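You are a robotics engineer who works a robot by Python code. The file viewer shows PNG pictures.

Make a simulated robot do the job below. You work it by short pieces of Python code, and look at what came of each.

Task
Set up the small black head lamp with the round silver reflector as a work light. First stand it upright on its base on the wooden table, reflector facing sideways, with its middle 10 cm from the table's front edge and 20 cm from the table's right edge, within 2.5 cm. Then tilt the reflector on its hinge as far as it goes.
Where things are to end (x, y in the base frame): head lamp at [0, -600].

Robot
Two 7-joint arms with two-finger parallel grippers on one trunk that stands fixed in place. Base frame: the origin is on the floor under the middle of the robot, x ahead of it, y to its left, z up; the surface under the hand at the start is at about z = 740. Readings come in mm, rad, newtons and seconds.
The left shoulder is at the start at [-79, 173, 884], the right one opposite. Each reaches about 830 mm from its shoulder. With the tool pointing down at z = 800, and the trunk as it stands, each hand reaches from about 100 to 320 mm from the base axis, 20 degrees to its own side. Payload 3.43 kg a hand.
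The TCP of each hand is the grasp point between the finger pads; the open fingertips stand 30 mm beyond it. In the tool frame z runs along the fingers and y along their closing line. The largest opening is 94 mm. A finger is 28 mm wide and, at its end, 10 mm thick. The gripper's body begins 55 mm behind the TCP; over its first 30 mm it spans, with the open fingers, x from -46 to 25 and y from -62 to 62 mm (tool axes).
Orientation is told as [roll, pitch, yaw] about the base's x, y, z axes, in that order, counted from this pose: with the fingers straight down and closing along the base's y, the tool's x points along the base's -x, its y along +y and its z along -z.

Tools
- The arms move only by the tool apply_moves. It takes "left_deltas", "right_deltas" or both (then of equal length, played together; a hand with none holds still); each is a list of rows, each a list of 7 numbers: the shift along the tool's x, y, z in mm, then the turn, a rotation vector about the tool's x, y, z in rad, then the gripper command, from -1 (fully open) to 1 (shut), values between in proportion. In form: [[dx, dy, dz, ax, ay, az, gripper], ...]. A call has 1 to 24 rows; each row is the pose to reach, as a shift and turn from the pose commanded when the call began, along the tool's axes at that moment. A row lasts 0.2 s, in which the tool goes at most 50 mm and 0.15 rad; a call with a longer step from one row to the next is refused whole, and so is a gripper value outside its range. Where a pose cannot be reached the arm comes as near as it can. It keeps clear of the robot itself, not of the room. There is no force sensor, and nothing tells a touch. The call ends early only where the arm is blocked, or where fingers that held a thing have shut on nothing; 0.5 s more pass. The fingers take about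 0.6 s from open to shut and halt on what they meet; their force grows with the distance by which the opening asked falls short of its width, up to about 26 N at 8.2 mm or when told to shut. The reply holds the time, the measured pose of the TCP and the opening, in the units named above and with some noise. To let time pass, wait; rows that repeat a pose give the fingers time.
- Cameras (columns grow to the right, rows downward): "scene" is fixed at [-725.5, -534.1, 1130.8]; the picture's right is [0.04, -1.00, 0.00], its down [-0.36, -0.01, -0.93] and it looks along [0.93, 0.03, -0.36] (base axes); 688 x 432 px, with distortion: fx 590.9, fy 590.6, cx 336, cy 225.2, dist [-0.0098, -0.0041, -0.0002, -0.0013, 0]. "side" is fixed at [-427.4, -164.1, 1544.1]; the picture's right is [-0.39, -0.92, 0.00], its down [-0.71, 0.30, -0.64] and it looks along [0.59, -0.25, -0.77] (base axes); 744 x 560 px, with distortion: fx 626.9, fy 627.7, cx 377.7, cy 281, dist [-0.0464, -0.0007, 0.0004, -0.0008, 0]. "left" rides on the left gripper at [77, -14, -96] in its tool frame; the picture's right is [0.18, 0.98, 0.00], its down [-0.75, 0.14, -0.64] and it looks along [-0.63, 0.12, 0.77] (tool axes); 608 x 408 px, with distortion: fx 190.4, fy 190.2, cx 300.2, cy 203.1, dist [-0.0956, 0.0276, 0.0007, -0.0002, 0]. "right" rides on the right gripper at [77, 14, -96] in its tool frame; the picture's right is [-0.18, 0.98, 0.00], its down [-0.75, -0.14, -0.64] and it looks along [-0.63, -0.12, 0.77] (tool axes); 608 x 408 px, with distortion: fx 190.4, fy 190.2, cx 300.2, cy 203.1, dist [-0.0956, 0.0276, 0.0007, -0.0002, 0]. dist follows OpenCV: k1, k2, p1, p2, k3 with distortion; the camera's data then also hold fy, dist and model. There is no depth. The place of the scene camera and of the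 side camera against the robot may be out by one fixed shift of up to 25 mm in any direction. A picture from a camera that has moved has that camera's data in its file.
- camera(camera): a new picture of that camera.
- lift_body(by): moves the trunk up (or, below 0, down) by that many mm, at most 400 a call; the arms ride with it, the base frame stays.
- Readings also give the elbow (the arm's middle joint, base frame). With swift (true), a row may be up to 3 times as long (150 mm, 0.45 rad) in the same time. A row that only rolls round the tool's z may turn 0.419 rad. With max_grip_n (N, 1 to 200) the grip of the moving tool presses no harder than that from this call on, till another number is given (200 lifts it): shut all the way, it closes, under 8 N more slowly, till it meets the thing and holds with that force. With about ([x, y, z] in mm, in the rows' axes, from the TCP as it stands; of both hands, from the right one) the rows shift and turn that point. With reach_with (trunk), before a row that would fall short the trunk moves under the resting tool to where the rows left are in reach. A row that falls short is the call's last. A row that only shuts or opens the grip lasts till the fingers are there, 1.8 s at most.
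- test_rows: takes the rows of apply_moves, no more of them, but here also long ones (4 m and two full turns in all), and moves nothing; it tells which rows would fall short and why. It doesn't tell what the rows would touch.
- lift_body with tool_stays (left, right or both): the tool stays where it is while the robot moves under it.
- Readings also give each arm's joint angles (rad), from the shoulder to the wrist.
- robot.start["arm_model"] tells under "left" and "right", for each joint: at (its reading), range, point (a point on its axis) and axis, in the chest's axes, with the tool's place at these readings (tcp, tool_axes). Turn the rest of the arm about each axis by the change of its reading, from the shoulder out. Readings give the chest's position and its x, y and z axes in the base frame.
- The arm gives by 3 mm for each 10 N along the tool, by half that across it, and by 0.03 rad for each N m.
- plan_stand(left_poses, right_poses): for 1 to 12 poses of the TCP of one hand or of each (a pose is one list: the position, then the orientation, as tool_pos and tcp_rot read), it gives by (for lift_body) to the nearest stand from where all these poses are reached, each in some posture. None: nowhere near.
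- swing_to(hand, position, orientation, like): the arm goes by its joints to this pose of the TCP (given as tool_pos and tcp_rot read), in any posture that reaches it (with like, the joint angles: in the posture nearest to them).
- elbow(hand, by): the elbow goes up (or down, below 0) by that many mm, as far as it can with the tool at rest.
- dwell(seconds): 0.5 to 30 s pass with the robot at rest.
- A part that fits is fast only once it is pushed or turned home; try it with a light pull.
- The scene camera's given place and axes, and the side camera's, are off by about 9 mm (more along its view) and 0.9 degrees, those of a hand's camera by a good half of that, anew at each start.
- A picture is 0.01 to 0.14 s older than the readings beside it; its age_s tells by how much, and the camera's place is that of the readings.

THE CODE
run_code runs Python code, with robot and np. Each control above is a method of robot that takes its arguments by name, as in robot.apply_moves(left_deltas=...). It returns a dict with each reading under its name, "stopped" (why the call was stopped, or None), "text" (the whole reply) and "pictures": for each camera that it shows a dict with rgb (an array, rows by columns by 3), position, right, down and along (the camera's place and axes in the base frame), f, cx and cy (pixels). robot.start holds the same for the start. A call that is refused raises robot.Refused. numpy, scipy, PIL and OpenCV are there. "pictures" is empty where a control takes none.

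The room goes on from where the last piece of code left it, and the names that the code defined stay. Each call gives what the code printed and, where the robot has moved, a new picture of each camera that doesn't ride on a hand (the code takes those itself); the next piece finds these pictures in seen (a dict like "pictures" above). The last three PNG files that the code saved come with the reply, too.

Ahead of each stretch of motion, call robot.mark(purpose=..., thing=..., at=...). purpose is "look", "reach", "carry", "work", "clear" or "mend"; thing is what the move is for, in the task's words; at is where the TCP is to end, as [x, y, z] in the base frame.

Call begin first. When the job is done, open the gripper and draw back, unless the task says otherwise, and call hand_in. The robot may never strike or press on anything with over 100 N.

Request:
begin()

```text
The code runs in /workdir/runs/start0.
time: 0.0
left_tool_pos: [359.6, -50.6, 960.4]
left_tcp_rot: [-0.001, 0.001, -0.003]
left_width: 94.0
left_joint angles: [-0.73, 0.567, -0.002, 1.087, -0.391, 1.571, 0.709]
left_elbow: [122.4, 135.8, 1135.7]
right_tool_pos: [38.3, -526.0, 1023.7]
right_tcp_rot: [0.0, 0.0, 0.0]
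right_width: 94.0
right_joint angles: [0.848, -0.293, -0.316, 1.475, -0.042, 1.548, -1.211]
right_elbow: [-66.3, -246.8, 1200.5]
trunk travel left (down, up): [-160.0, 176.0]
chest position: [-108.6, 0.4, 890.2]
chest axes: [[0.9806, -0.0004, -0.1959], [0.0004, 1.0, 0.0], [0.1959, -0.0001, 0.9806]]
at 0 s; pictures: scene, side
```

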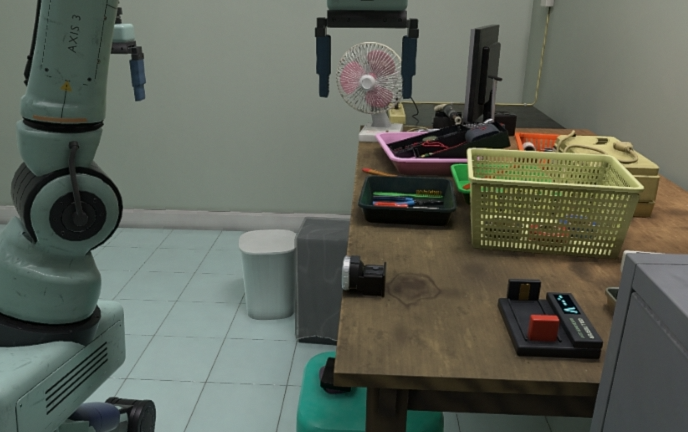

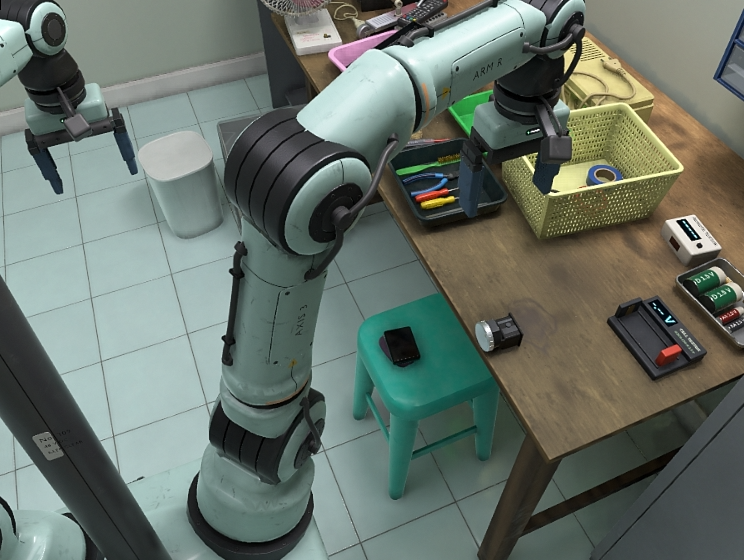

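```python
from PIL import Image
import cv2
print(robot.start.keys())
print(robot.start['text'])
P={}
for c in ['scene','side','right','left']:
    r=robot.camera(camera=c)
    P[c]=r['pictures'][c]
    print(c,{k:v for k,v in P[c].items() if k!='rgb'})
def crop(p,box,s,name):
    im=Image.fromarray(p['rgb']).crop(box)
    im=im.resize((im.width*s,im.height*s),Image.BICUBIC); im.save(name)
crop(P['scene'],(325,235,425,315),10,'a.png')
crop(P['side'],(455,295,545,370),10,'b.png')
crop(P['right'],(0,0,608,408),2,'c.png')
print(robot.start['arm_model'])
```

```text
dict_keys(['stopped', 'text', 'time', 'left_tool_pos', 'left_tcp_rot', 'left_width', 'left_joint angles', 'left_elbow', 'right_tool_pos', 'right_tcp_rot', 'right_width', 'right_joint angles', 'right_elbow', 'trunk travel left (down, up)', 'chest position', 'chest axes', 'pictures', 'arm_model'])
time: 0.0
left_tool_pos: [359.6, -50.6, 960.4]
left_tcp_rot: [-0.001, 0.001, -0.003]
left_width: 94.0
left_joint angles: [-0.73, 0.567, -0.002, 1.087, -0.391, 1.571, 0.709]
left_elbow: [122.4, 135.8, 1135.7]
right_tool_pos: [38.3, -526.0, 1023.7]
right_tcp_rot: [0.0, 0.0, 0.0]
right_width: 94.0
right_joint angles: [0.848, -0.293, -0.316, 1.475, -0.042, 1.548, -1.211]
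right_elbow: [-66.3, -246.8, 1200.5]
trunk travel left (down, up): [-160.0, 176.0]
chest position: [-108.6, 0.4, 890.2]
chest axes: [[0.9806, -0.0004, -0.1959], [0.0004, 1.0, 0.0], [0.1959, -0.0001, 0.9806]]
scene {'position': array([-725.5, -534.1, 1130.8]), 'right': array([ 0.0364, -0.9993,  0.    ]), 'down': array([-0.3574, -0.013 , -0.9338]), 'along': array([ 0.9332,  0.034 , -0.3577]), 'f': 590.9, 'cx': 336.0, 'cy': 225.2, 'fy': 590.6, 'dist': array([-0.0098, -0.0041, -0.0002, -0.0013,  0.    ]), 'model': 'radial', 'age_s': 0.032}
side {'position': array([-427.4, -164.1, 1544.1]), 'right': array([-0.3896, -0.921 ,  0.    ]), 'down': array([-0.7068,  0.2991, -0.6411]), 'along': array([ 0.5904, -0.2498, -0.7675]), 'f': 626.9, 'cx': 377.7, 'cy': 281.0, 'fy': 627.7, 'dist': array([-0.0464, -0.0007,  0.0004, -0.0008,  0.    ]), 'model': 'radial', 'age_s': 0.037}
right {'position': array([ -37.4, -512.2, 1119.2]), 'right': array([1.844e-01, 9.828e-01, 8.000e-04]), 'down': array([ 0.7535, -0.142 ,  0.6419]), 'along': array([ 0.631 , -0.1178, -0.7668]), 'f': 190.4, 'cx': 300.2, 'cy': 203.1, 'fy': 190.2, 'dist': array([-0.0956,  0.0276,  0.0007, -0.0002,  0.    ]), 'model': 'radial', 'age_s': 0.024}
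left {'position': array([ 283.2,  -65.2, 1056.2]), 'right': array([-0.184 ,  0.9829, -0.001 ]), 'down': array([0.7522, 0.1415, 0.6436]), 'along': array([ 0.6327,  0.1176, -0.7654]), 'f': 190.4, 'cx': 300.2, 'cy': 203.1, 'fy': 190.2, 'dist': array([-0.0956,  0.0276,  0.0007, -0.0002,  0.    ]), 'model': 'radial', 'age_s': 0.037}
{'left': {'at': [-0.73025, 0.56723, -0.00244, 1.08751, -0.39008, 1.5701, 0.70913], 'range': [[-2.25147, 2.25147], [-1.46608, 2.05949], [-2.56563, 2.56563], [0.03491, 2.56563], [-2.86234, 2.86234], [-2.00713, 2.00713], [-3.00197, 3.00197]], 'point': [[30.0, 119.2, -148.5], [30.0, 173.4, 0.0], [68.7, 168.8, 88.5], [181.4, 132.9, 284.0], [254.4, 81.1, 332.0], [405.0, -50.8, 362.1], [418.7, -50.8, 293.5]], 'axis': [[0.0, 0.3429, 0.9394], [0.6671, 0.6998, -0.2555], [-0.4003, 0.0475, -0.9152], [0.6656, 0.7016, -0.2547], [-0.7438, 0.6517, -0.1486], [0.639, 0.7585, 0.1278], [-0.1966, 0.0004, 0.9805]], 'slides': [False, False, False, False, False, False, False], 'tcp': [445.3, -50.9, 161.1], 'tool_axes': [[-0.9805, 0.0007, -0.1966], [0.0007, 1.0, -0.0003], [0.1966, -0.0004, -0.9805]]}, 'right': {'at': [0.84788, -0.29374, -0.31521, 1.47515, -0.04119, 1.54881, -1.21073], 'range': [[-2.25147, 2.25147], [-1.46608, 2.05949], [-2.56563, 2.56563], [0.03491, 2.56563], [-2.86234, 2.86234], [-2.00713, 2.00713], [-3.00197, 3.00197]], 'point': [[30.0, -119.2, -148.5], [30.0, -173.4, 0.0], [11.5, -185.5, 94.2], [-18.6, -246.4, 312.3], [6.6, -336.8, 351.3], [77.4, -526.2, 360.9], [91.1, -526.2, 292.3]], 'axis': [[0.0, 0.3429, -0.9394], [0.7499, 0.6214, 0.2269], [-0.1915, -0.1243, 0.9736], [0.9092, 0.3511, 0.2237], [0.3496, -0.9357, 0.0474], [0.9178, 0.3522, 0.1834], [0.196, 0.0, -0.9806]], 'slides': [False, False, False, False, False, False, False], 'tcp': [117.6, -526.2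, 159.9], 'tool_axes': [[-0.9806, 0.0, -0.196], [0.0, 1.0, 0.0], [0.196, 0.0, -0.9806]]}}
at 0 s; pictures: a.png, b.png, c.png
```

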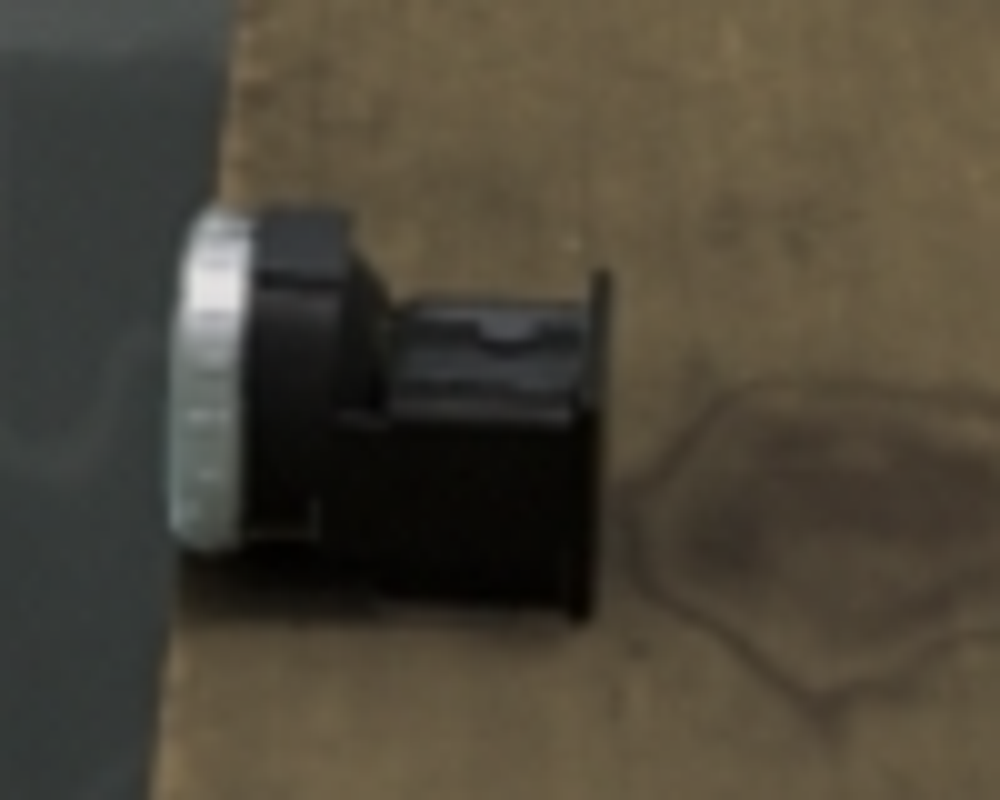

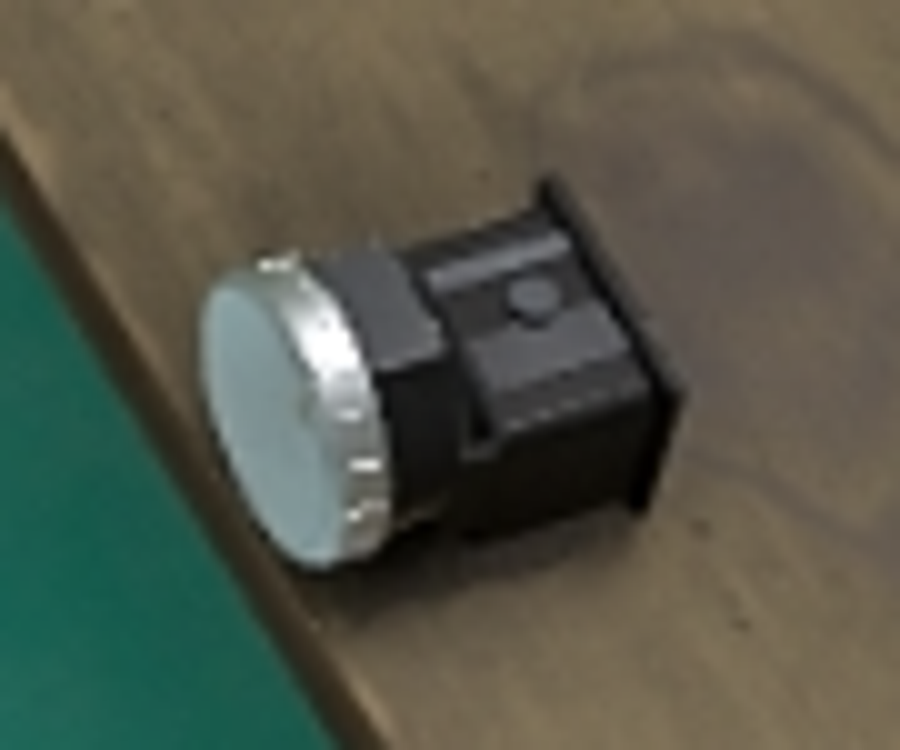

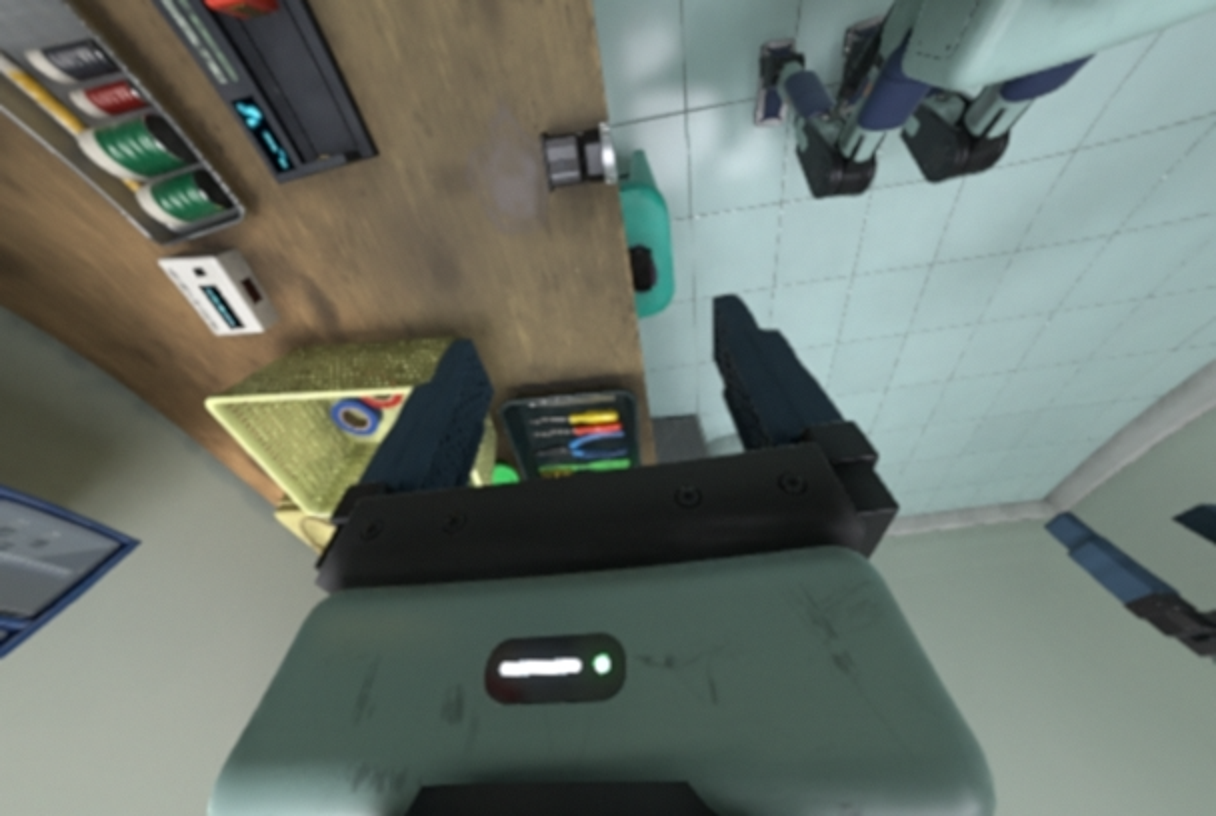

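```python
def K(p): return np.array([[p['f'],0,p['cx']],[0,p.get('fy',p['f']),p['cy']],[0,0,1.]])
def Rm(p): return np.array([p['right'],p['down'],p['along']])
def ray(p,u,v):
    x=cv2.undistortPointsIter(np.array([[[u,v]]],float),K(p),np.array(p['dist'],float),None,None,(3,100,1e-9))[0,0]
    d=Rm(p).T@np.array([x[0],x[1],1]); return d/np.linalg.norm(d)
def onz(p,u,v,z):
    d=ray(p,u,v); o=np.array(p['position']); return o+d*(z-o[2])/d[2]
def proj(p,X):
    X=np.atleast_2d(np.array(X,float)); c=(X-p['position'])@Rm(p).T
    return cv2.projectPoints(c,np.zeros(3),np.zeros(3),K(p),np.array(p['dist'],float))[0][:,0]
def tri(obs):
    A=np.zeros((3,3));b=np.zeros(3)
    for p,u,v in obs:
        d=ray(p,u,v);M=np.eye(3)-np.outer(d,d);A+=M;b+=M@p['position']
    X=np.linalg.solve(A,b)
    return X,[float(np.linalg.norm(np.cross(X-p['position'],ray(p,u,v)))) for p,u,v in obs]
def avg(c,n=8):
    ps=[robot.camera(camera=c)['pictures'][c] for i in range(n)]
    p=dict(ps[-1]); p['rgbf']=np.mean([q['rgb'].astype(float) for q in ps],0); p['rgb']=p['rgbf'].round().astype(np.uint8)
    for k in ['position','right','down','along']: p[k]=np.mean([q[k] for q in ps],0)
    return p
def crop(p,box,s,name,g=1.0):
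    a=p.get('rgbf',p['rgb']).astype(np.float32)[box[1]:box[3],box[0]:box[2]]
    a=cv2.resize(a,None,fx=s,fy=s,interpolation=cv2.INTER_CUBIC)
    a=(np.clip(a/255,0,1)**g*255).astype(np.uint8)
    if name: Image.fromarray(a).save(name)
    return a
np.set_printoptions(precision=3,suppress=True)
A0={c:avg(c) for c in ['scene','side','right']}
crop(A0['scene'],(335,245,395,305),16,'a.png',0.5)
crop(A0['side'],(468,303,530,360),16,'b.png',0.5)
crop(A0['right'],(260,52,320,102),16,'c.png',0.6)
```

```text
at 0 s; pictures: a.png, b.png, c.png
```

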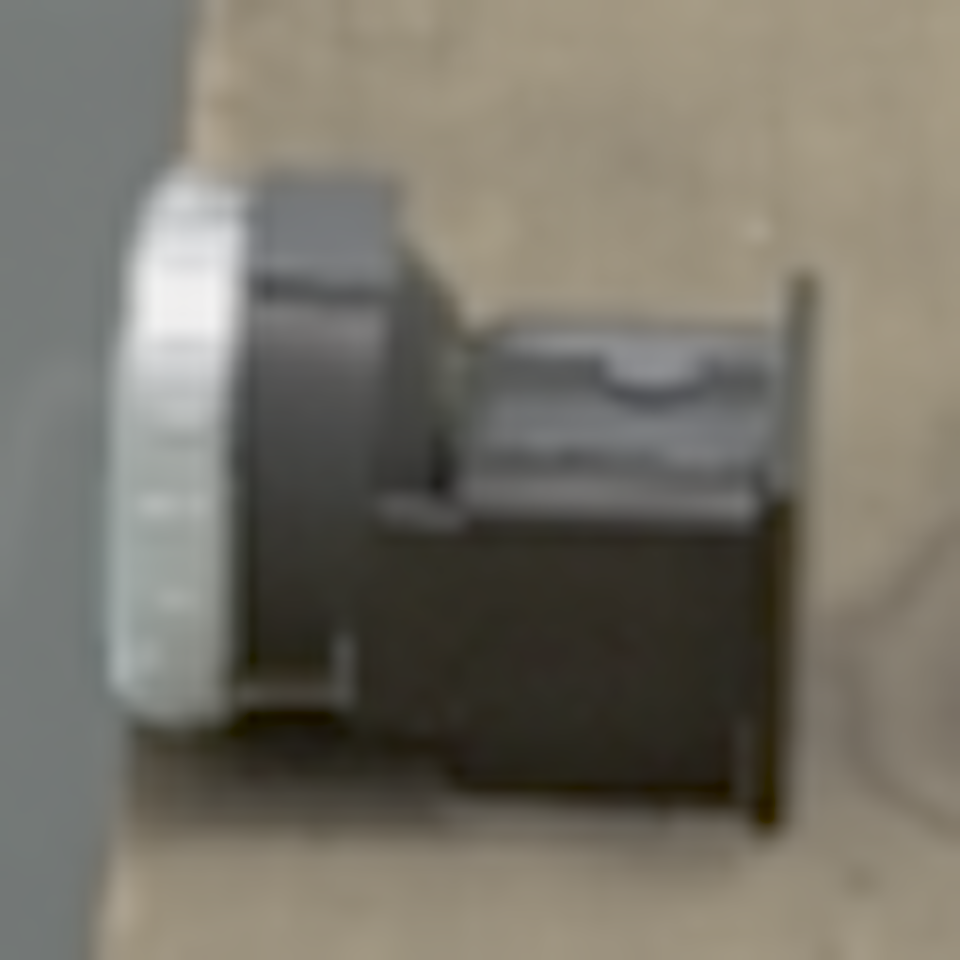

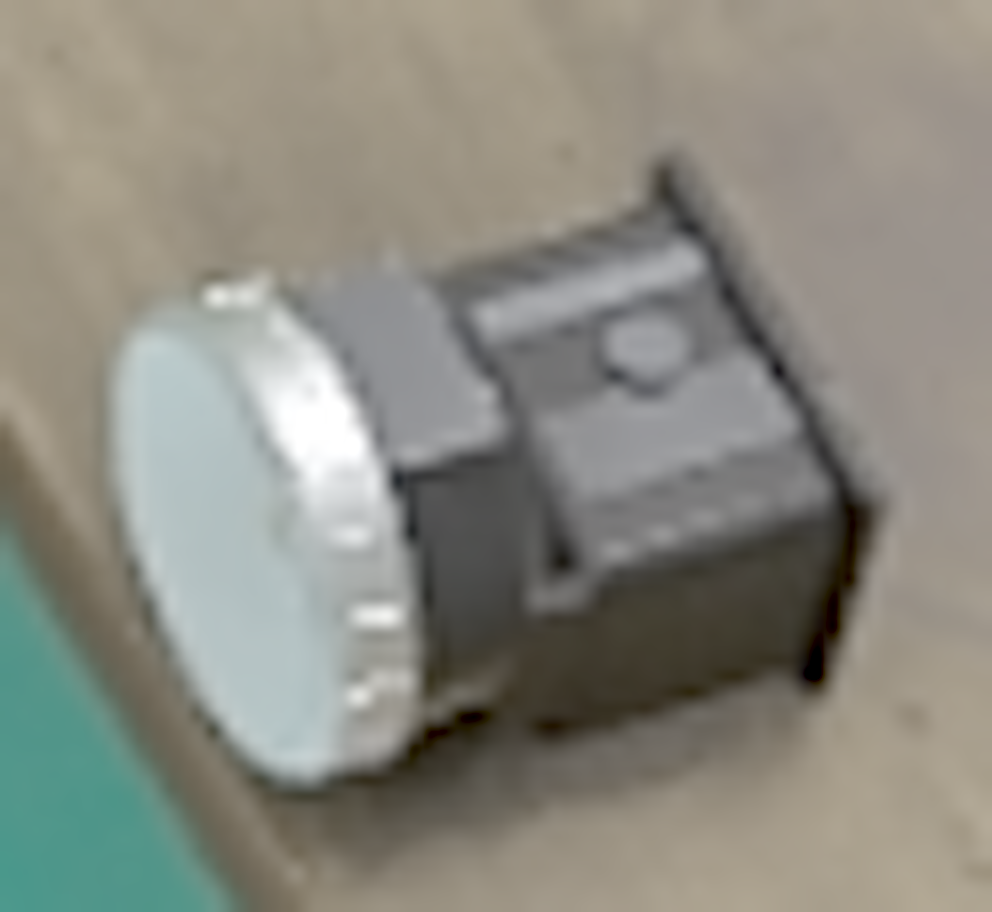

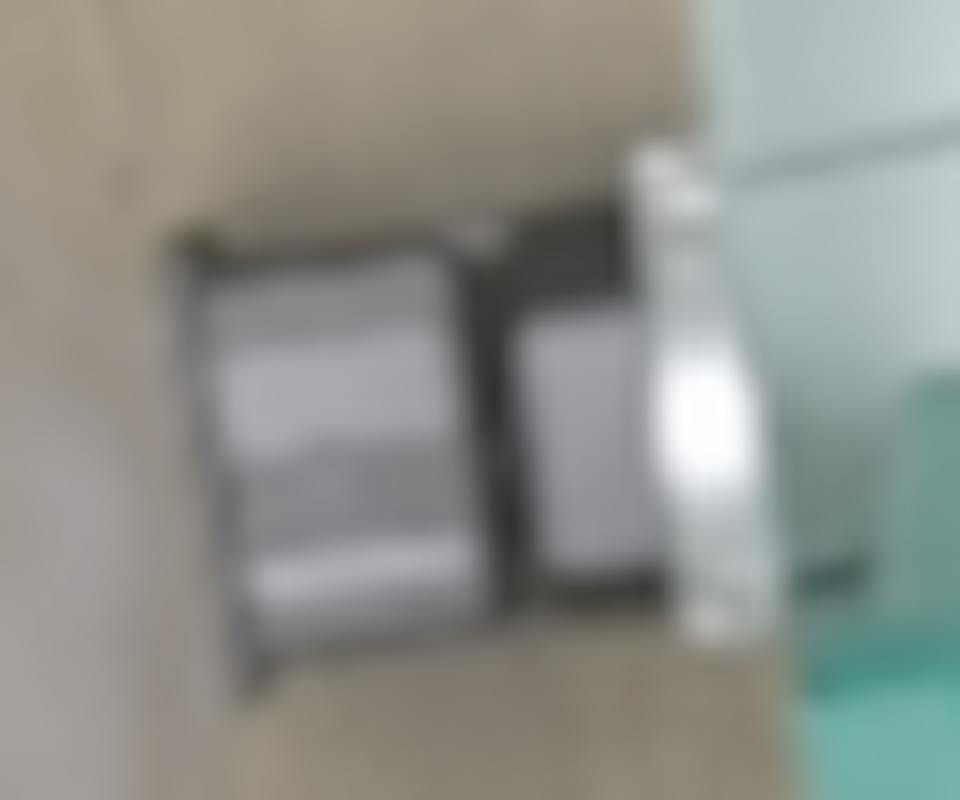

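```python
sc=lambda u,v:(A0['scene'],335+u/16-.5,245+v/16-.5)
sd=lambda u,v:(A0['side'],468+u/16-.5,303+v/16-.5)
rt=lambda u,v:(A0['right'],260+u/16-.5,52+v/16-.5)
pts={'plate near top':[sc(778,497),sd(868,503),rt(180,240)],
'plate far top':[sc(802,272),sd(668,160),rt(245,690)],
'plate near bot':[sc(765,828),sd(815,688)],
'tab near rear':[sc(392,285),sd(508,437),rt(518,320)],
'tab far rear':[sc(402,178),sd(405,262),rt(548,575)],
'tab near front':[sc(250,280),sd(395,468),rt(640,312)],
'button':[sc(655,365),sd(648,348),rt(330,490)],
'lug top':[sc(420,510),sd(555,597),rt(478,235)],
'body near bot front':[sc(450,785),sd(540,738)],
}
for k,o in pts.items():
    print(k,tri(o), tri(o[:2])[0], (tri([o[0],o[2]])[0],tri(o[1:])[0]) if len(o)>2 else '')
for c,uv in [('scene',[(335,373),(347,255),(358,170),(590,383)]),('side',[(549,459),(470,332),(390,208),(740,377)]),('right',[(297,0),(303,55),(318,160),(322,195)])]:
    for u,v in uv: print(c,u,v,onz(A0[c],u,v,740))
crop(A0['side'],(372,160,744,520),3,'a.png',0.8)
crop(A0['scene'],(300,140,688,432),3,'b.png',0.8)
```

```text
plate near top (array([ -27.285, -563.143,  793.63 ]), [7.0714159229635865, 2.2471695943941095, 6.83375849437088]) [ -20.881 -568.484  788.801] (array([ -28.907, -563.383,  793.417]), array([ -30.116, -555.987,  804.873]))
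plate far top (array([  11.192, -566.07 ,  796.096]), [7.570933135302969, 3.678597640640812, 6.67624991156144]) [  20.1   -571.594  790.181] (array([   8.314, -566.784,  796.551]), array([   6.383, -557.659,  810.121]))
plate near bot (array([ -21.122, -568.504,  758.482]), [2.309934550919678, 2.3099345509194817]) [ -21.122 -568.504  758.482] 
tab near rear (array([ -15.368, -531.92 ,  806.585]), [6.6391188653883875, 3.2520120578004215, 5.1354554307101035]) [  -8.01  -536.035  801.218] (array([ -17.756, -532.954,  807.402]), array([ -17.835, -526.445,  814.753]))
tab far rear (array([   5.104, -533.027,  806.971]), [6.368056172128253, 3.3877667465635666, 4.830348400062368]) [  12.552 -536.877  801.86 ] (array([   2.5  , -534.125,  808.027]), array([   2.257, -527.695,  814.97 ]))
tab near front (array([ -14.099, -520.824,  806.402]), [6.025346110161507, 3.0826861883069494, 4.611891145049081]) [  -7.182 -524.446  801.306] (array([ -16.384, -521.847,  807.235]), array([ -16.306, -516.092,  813.607]))
button (array([  -4.777, -553.813,  794.616]), [6.937761695600565, 2.516032098850963, 6.094684839225108]) [   2.029 -558.645  789.706] (array([  -6.705, -554.371,  794.948]), array([  -8.068, -547.136,  805.144]))
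lug top (array([ -22.229, -534.964,  789.352]), [6.1444596168354115, 2.415062842305503, 4.922019861706904]) [ -16.245 -538.845  784.688] (array([ -23.976, -535.727,  789.972]), array([ -24.313, -529.929,  796.715]))
body near bot front (array([ -15.828, -541.873,  758.989]), [2.7369000979655485, 2.736900097965593]) [ -15.828 -541.873  758.989] 
scene 335 373 [-168.184 -512.726  740.   ]
scene 347 255 [ 158.62  -519.875  740.   ]
scene 358 170 [ 673.409 -537.004  740.   ]
scene 590 383 [-177.44  -791.815  740.   ]
side 549 459 [-189.567 -517.707  740.   ]
side 470 332 [  39.015 -518.532  740.   ]
side 390 208 [ 344.358 -515.398  740.   ]
side 740 377 [-194.699 -855.425  740.   ]
right 297 0 [ -99.573 -504.79   740.   ]
right 303 55 [ -33.362 -507.964  740.   ]
right 318 160 [ 160.496 -509.279  740.   ]
right 322 195 [ 258.666 -511.742  740.   ]
at 0 s; pictures: a.png, b.png
```

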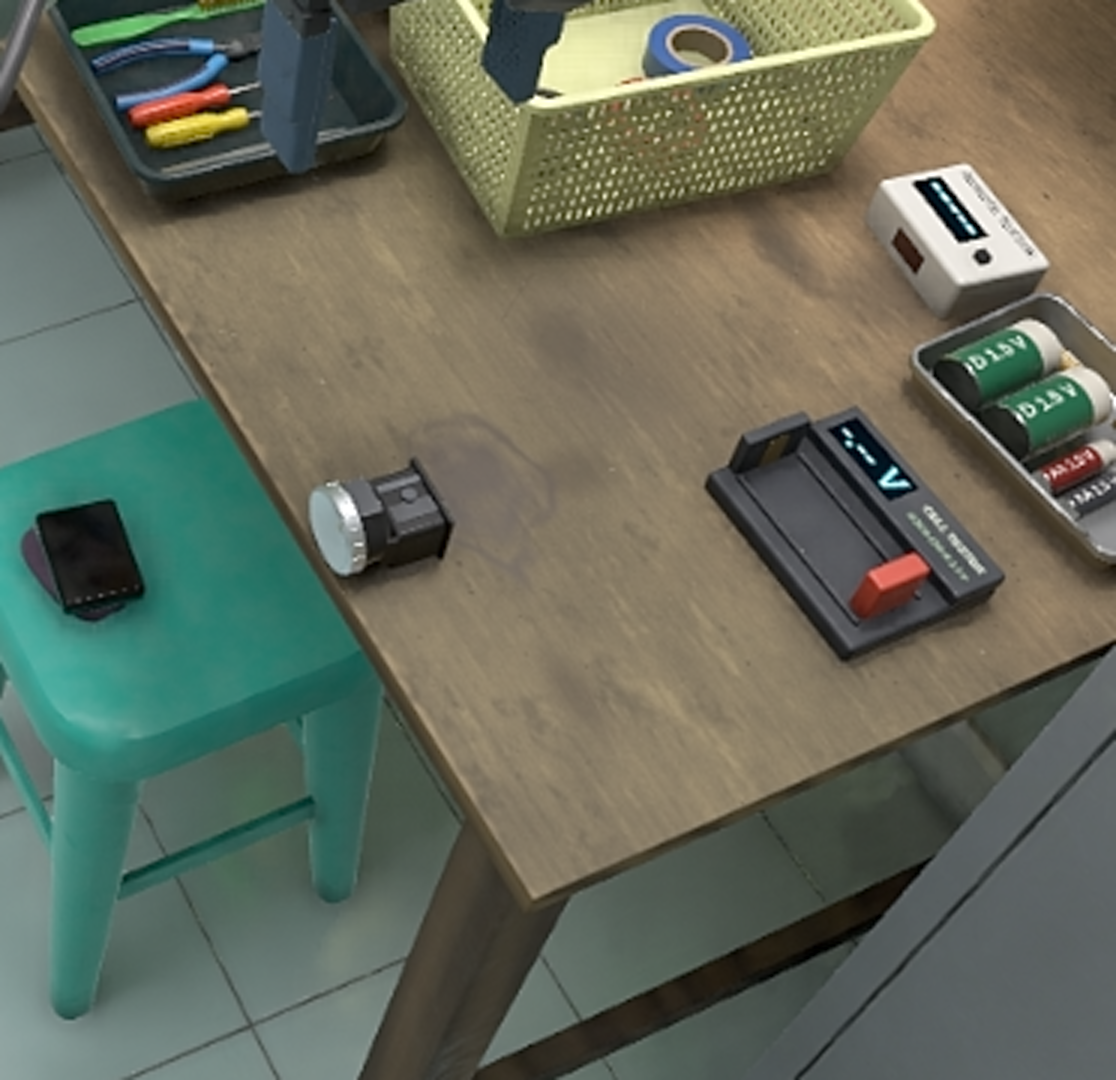

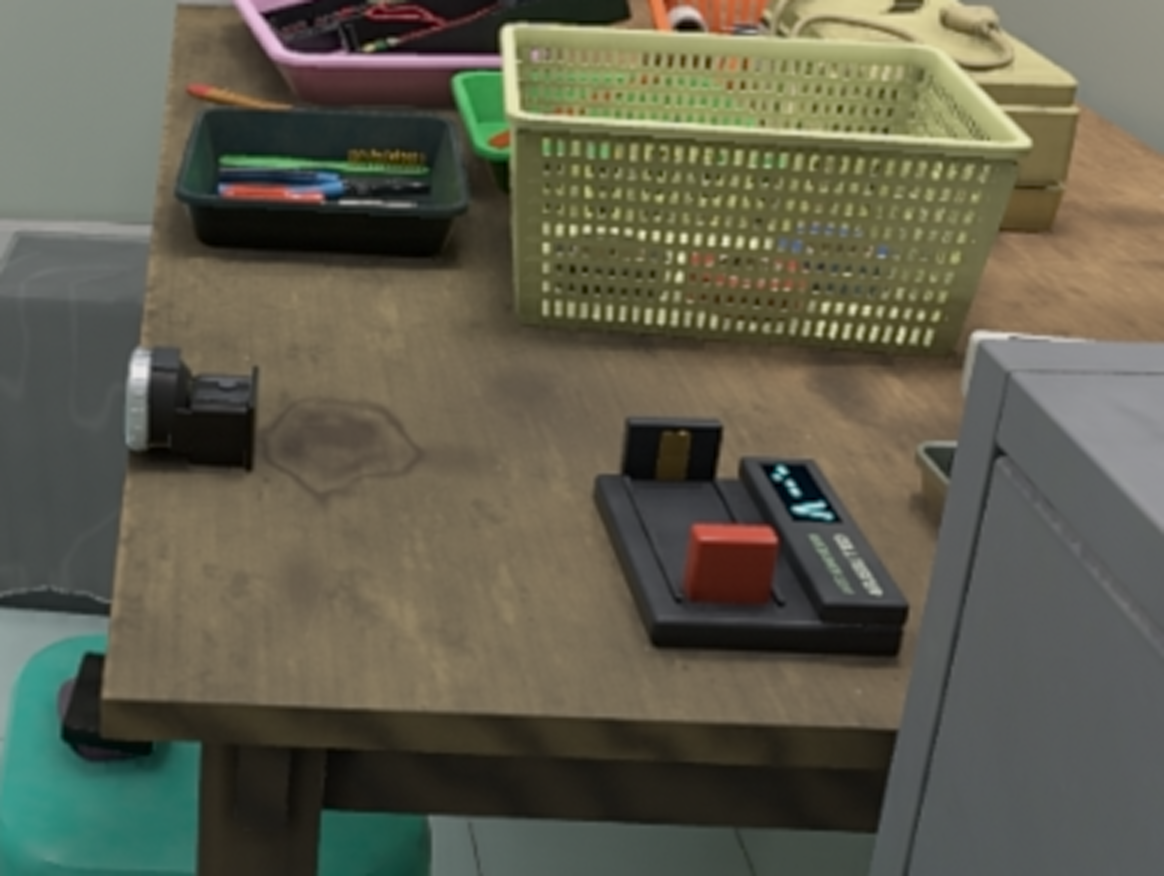

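```python
a=crop(A0['scene'],(305,0,430,110),8,None,0.6); b=crop(A0['scene'],(100,0,160,110),8,None,0.6)
Image.fromarray(np.hstack([a,b])).save('a.png')
a=crop(A0['side'],(450,120,580,230),8,'b.png',0.6)
a=crop(A0['side'],(20,95,150,205),8,'c.png',0.6)
for h in ['right','left']:
    t=np.array(robot.start[h+'_tool_pos'])
    for s in (1,-1):
        X=t+[0,s*52,-30]
        print(h,s,proj(A0['scene'],X),proj(A0['side'],X),proj(A0['right'],X))
```

```text
right 1 [[311.024 112.535]] [[461.695 225.2  ]] [[369.182 164.319]]
right -1 [[391.632 113.108]] [[533.407 202.883]] [[237.156 185.548]]
left 1 [[ 70.53  114.086]] [[ 59.74  202.521]] [[617.846 261.202]]
left -1 [[125.41  114.395]] [[132.114 183.323]] [[539.961 263.707]]
at 0 s; pictures: a.png, b.png, c.png
```

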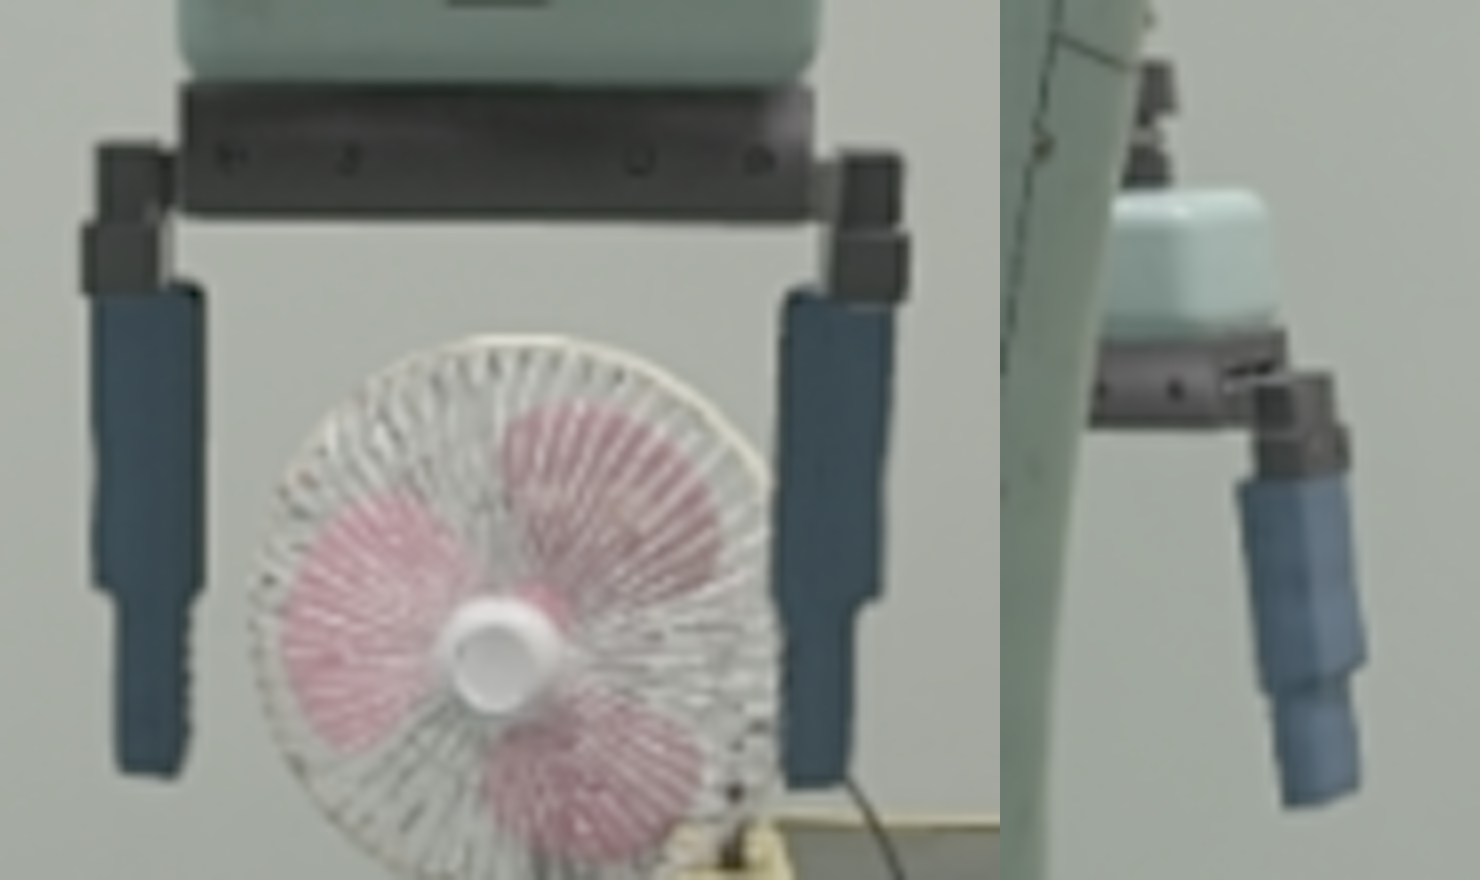

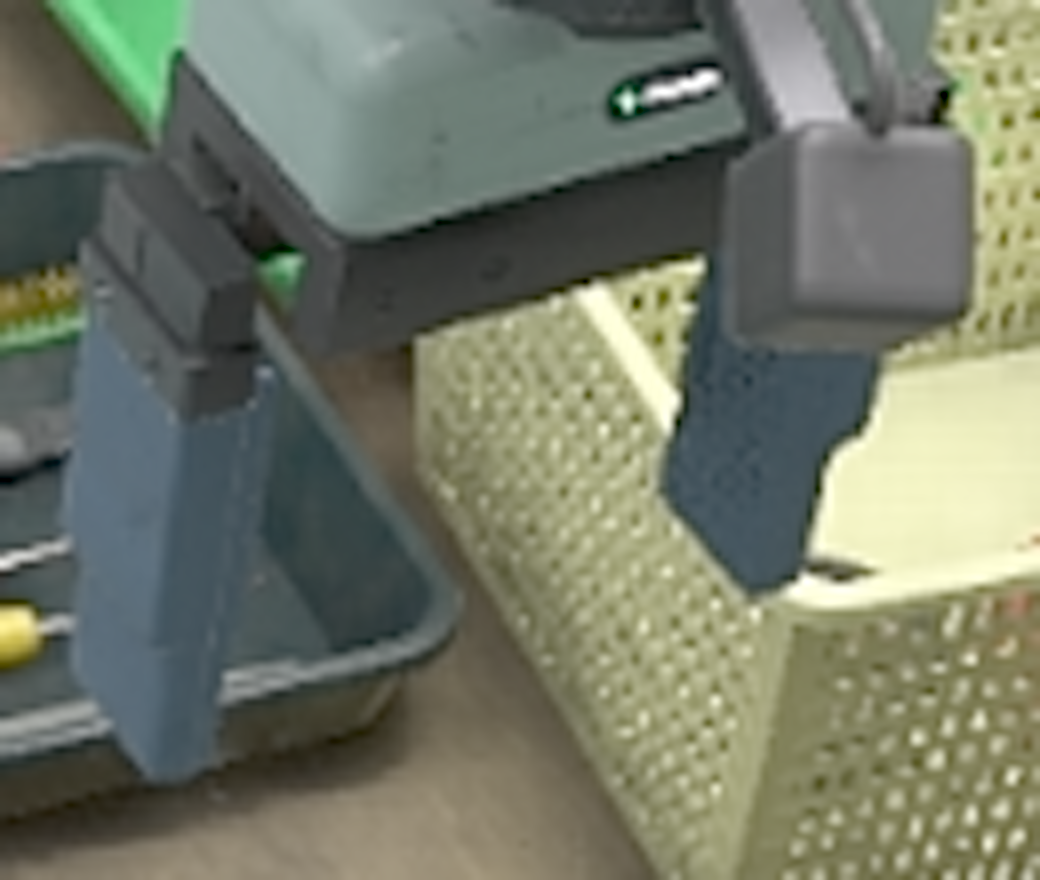

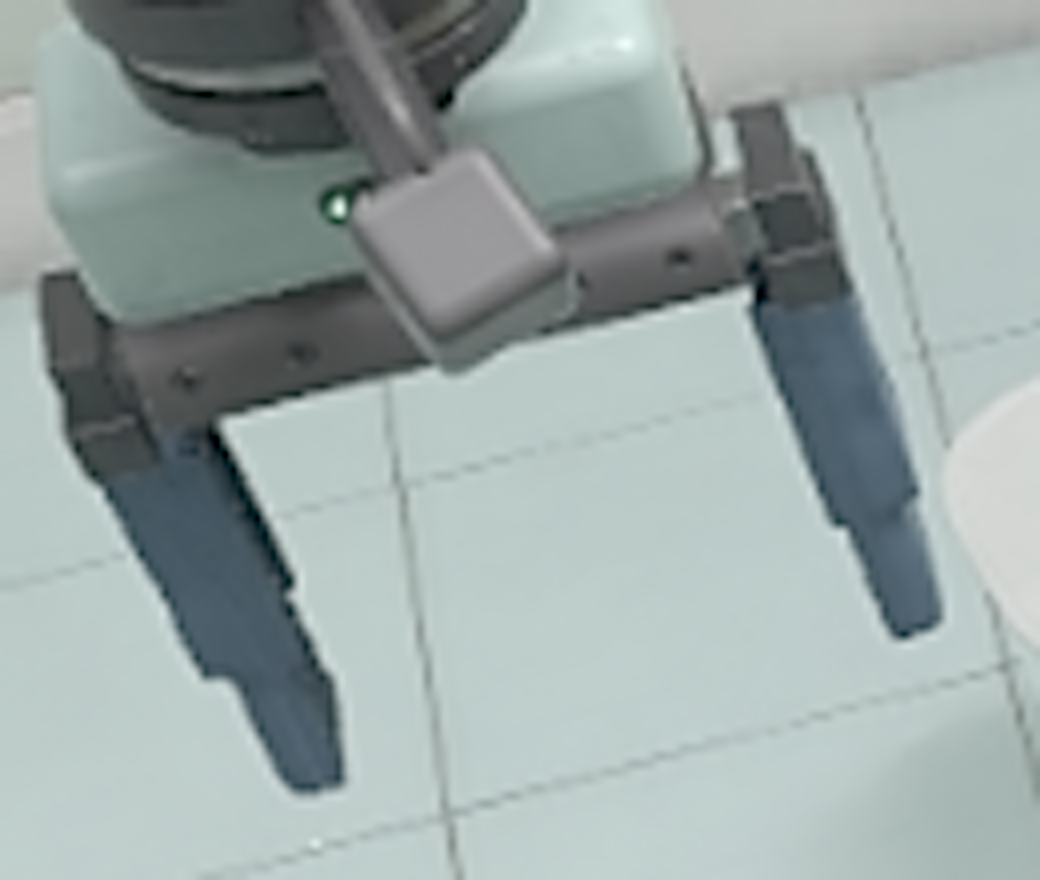

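```python
crop(A0['right'],(70,0,330,280),5,'a.png',0.7)
crop(A0['side'],(590,200,744,390),6,'b.png',0.7)
crop(A0['scene'],(455,135,655,370),5,'c.png',0.7)
```

```text
at 0 s; pictures: a.png, b.png, c.png
```

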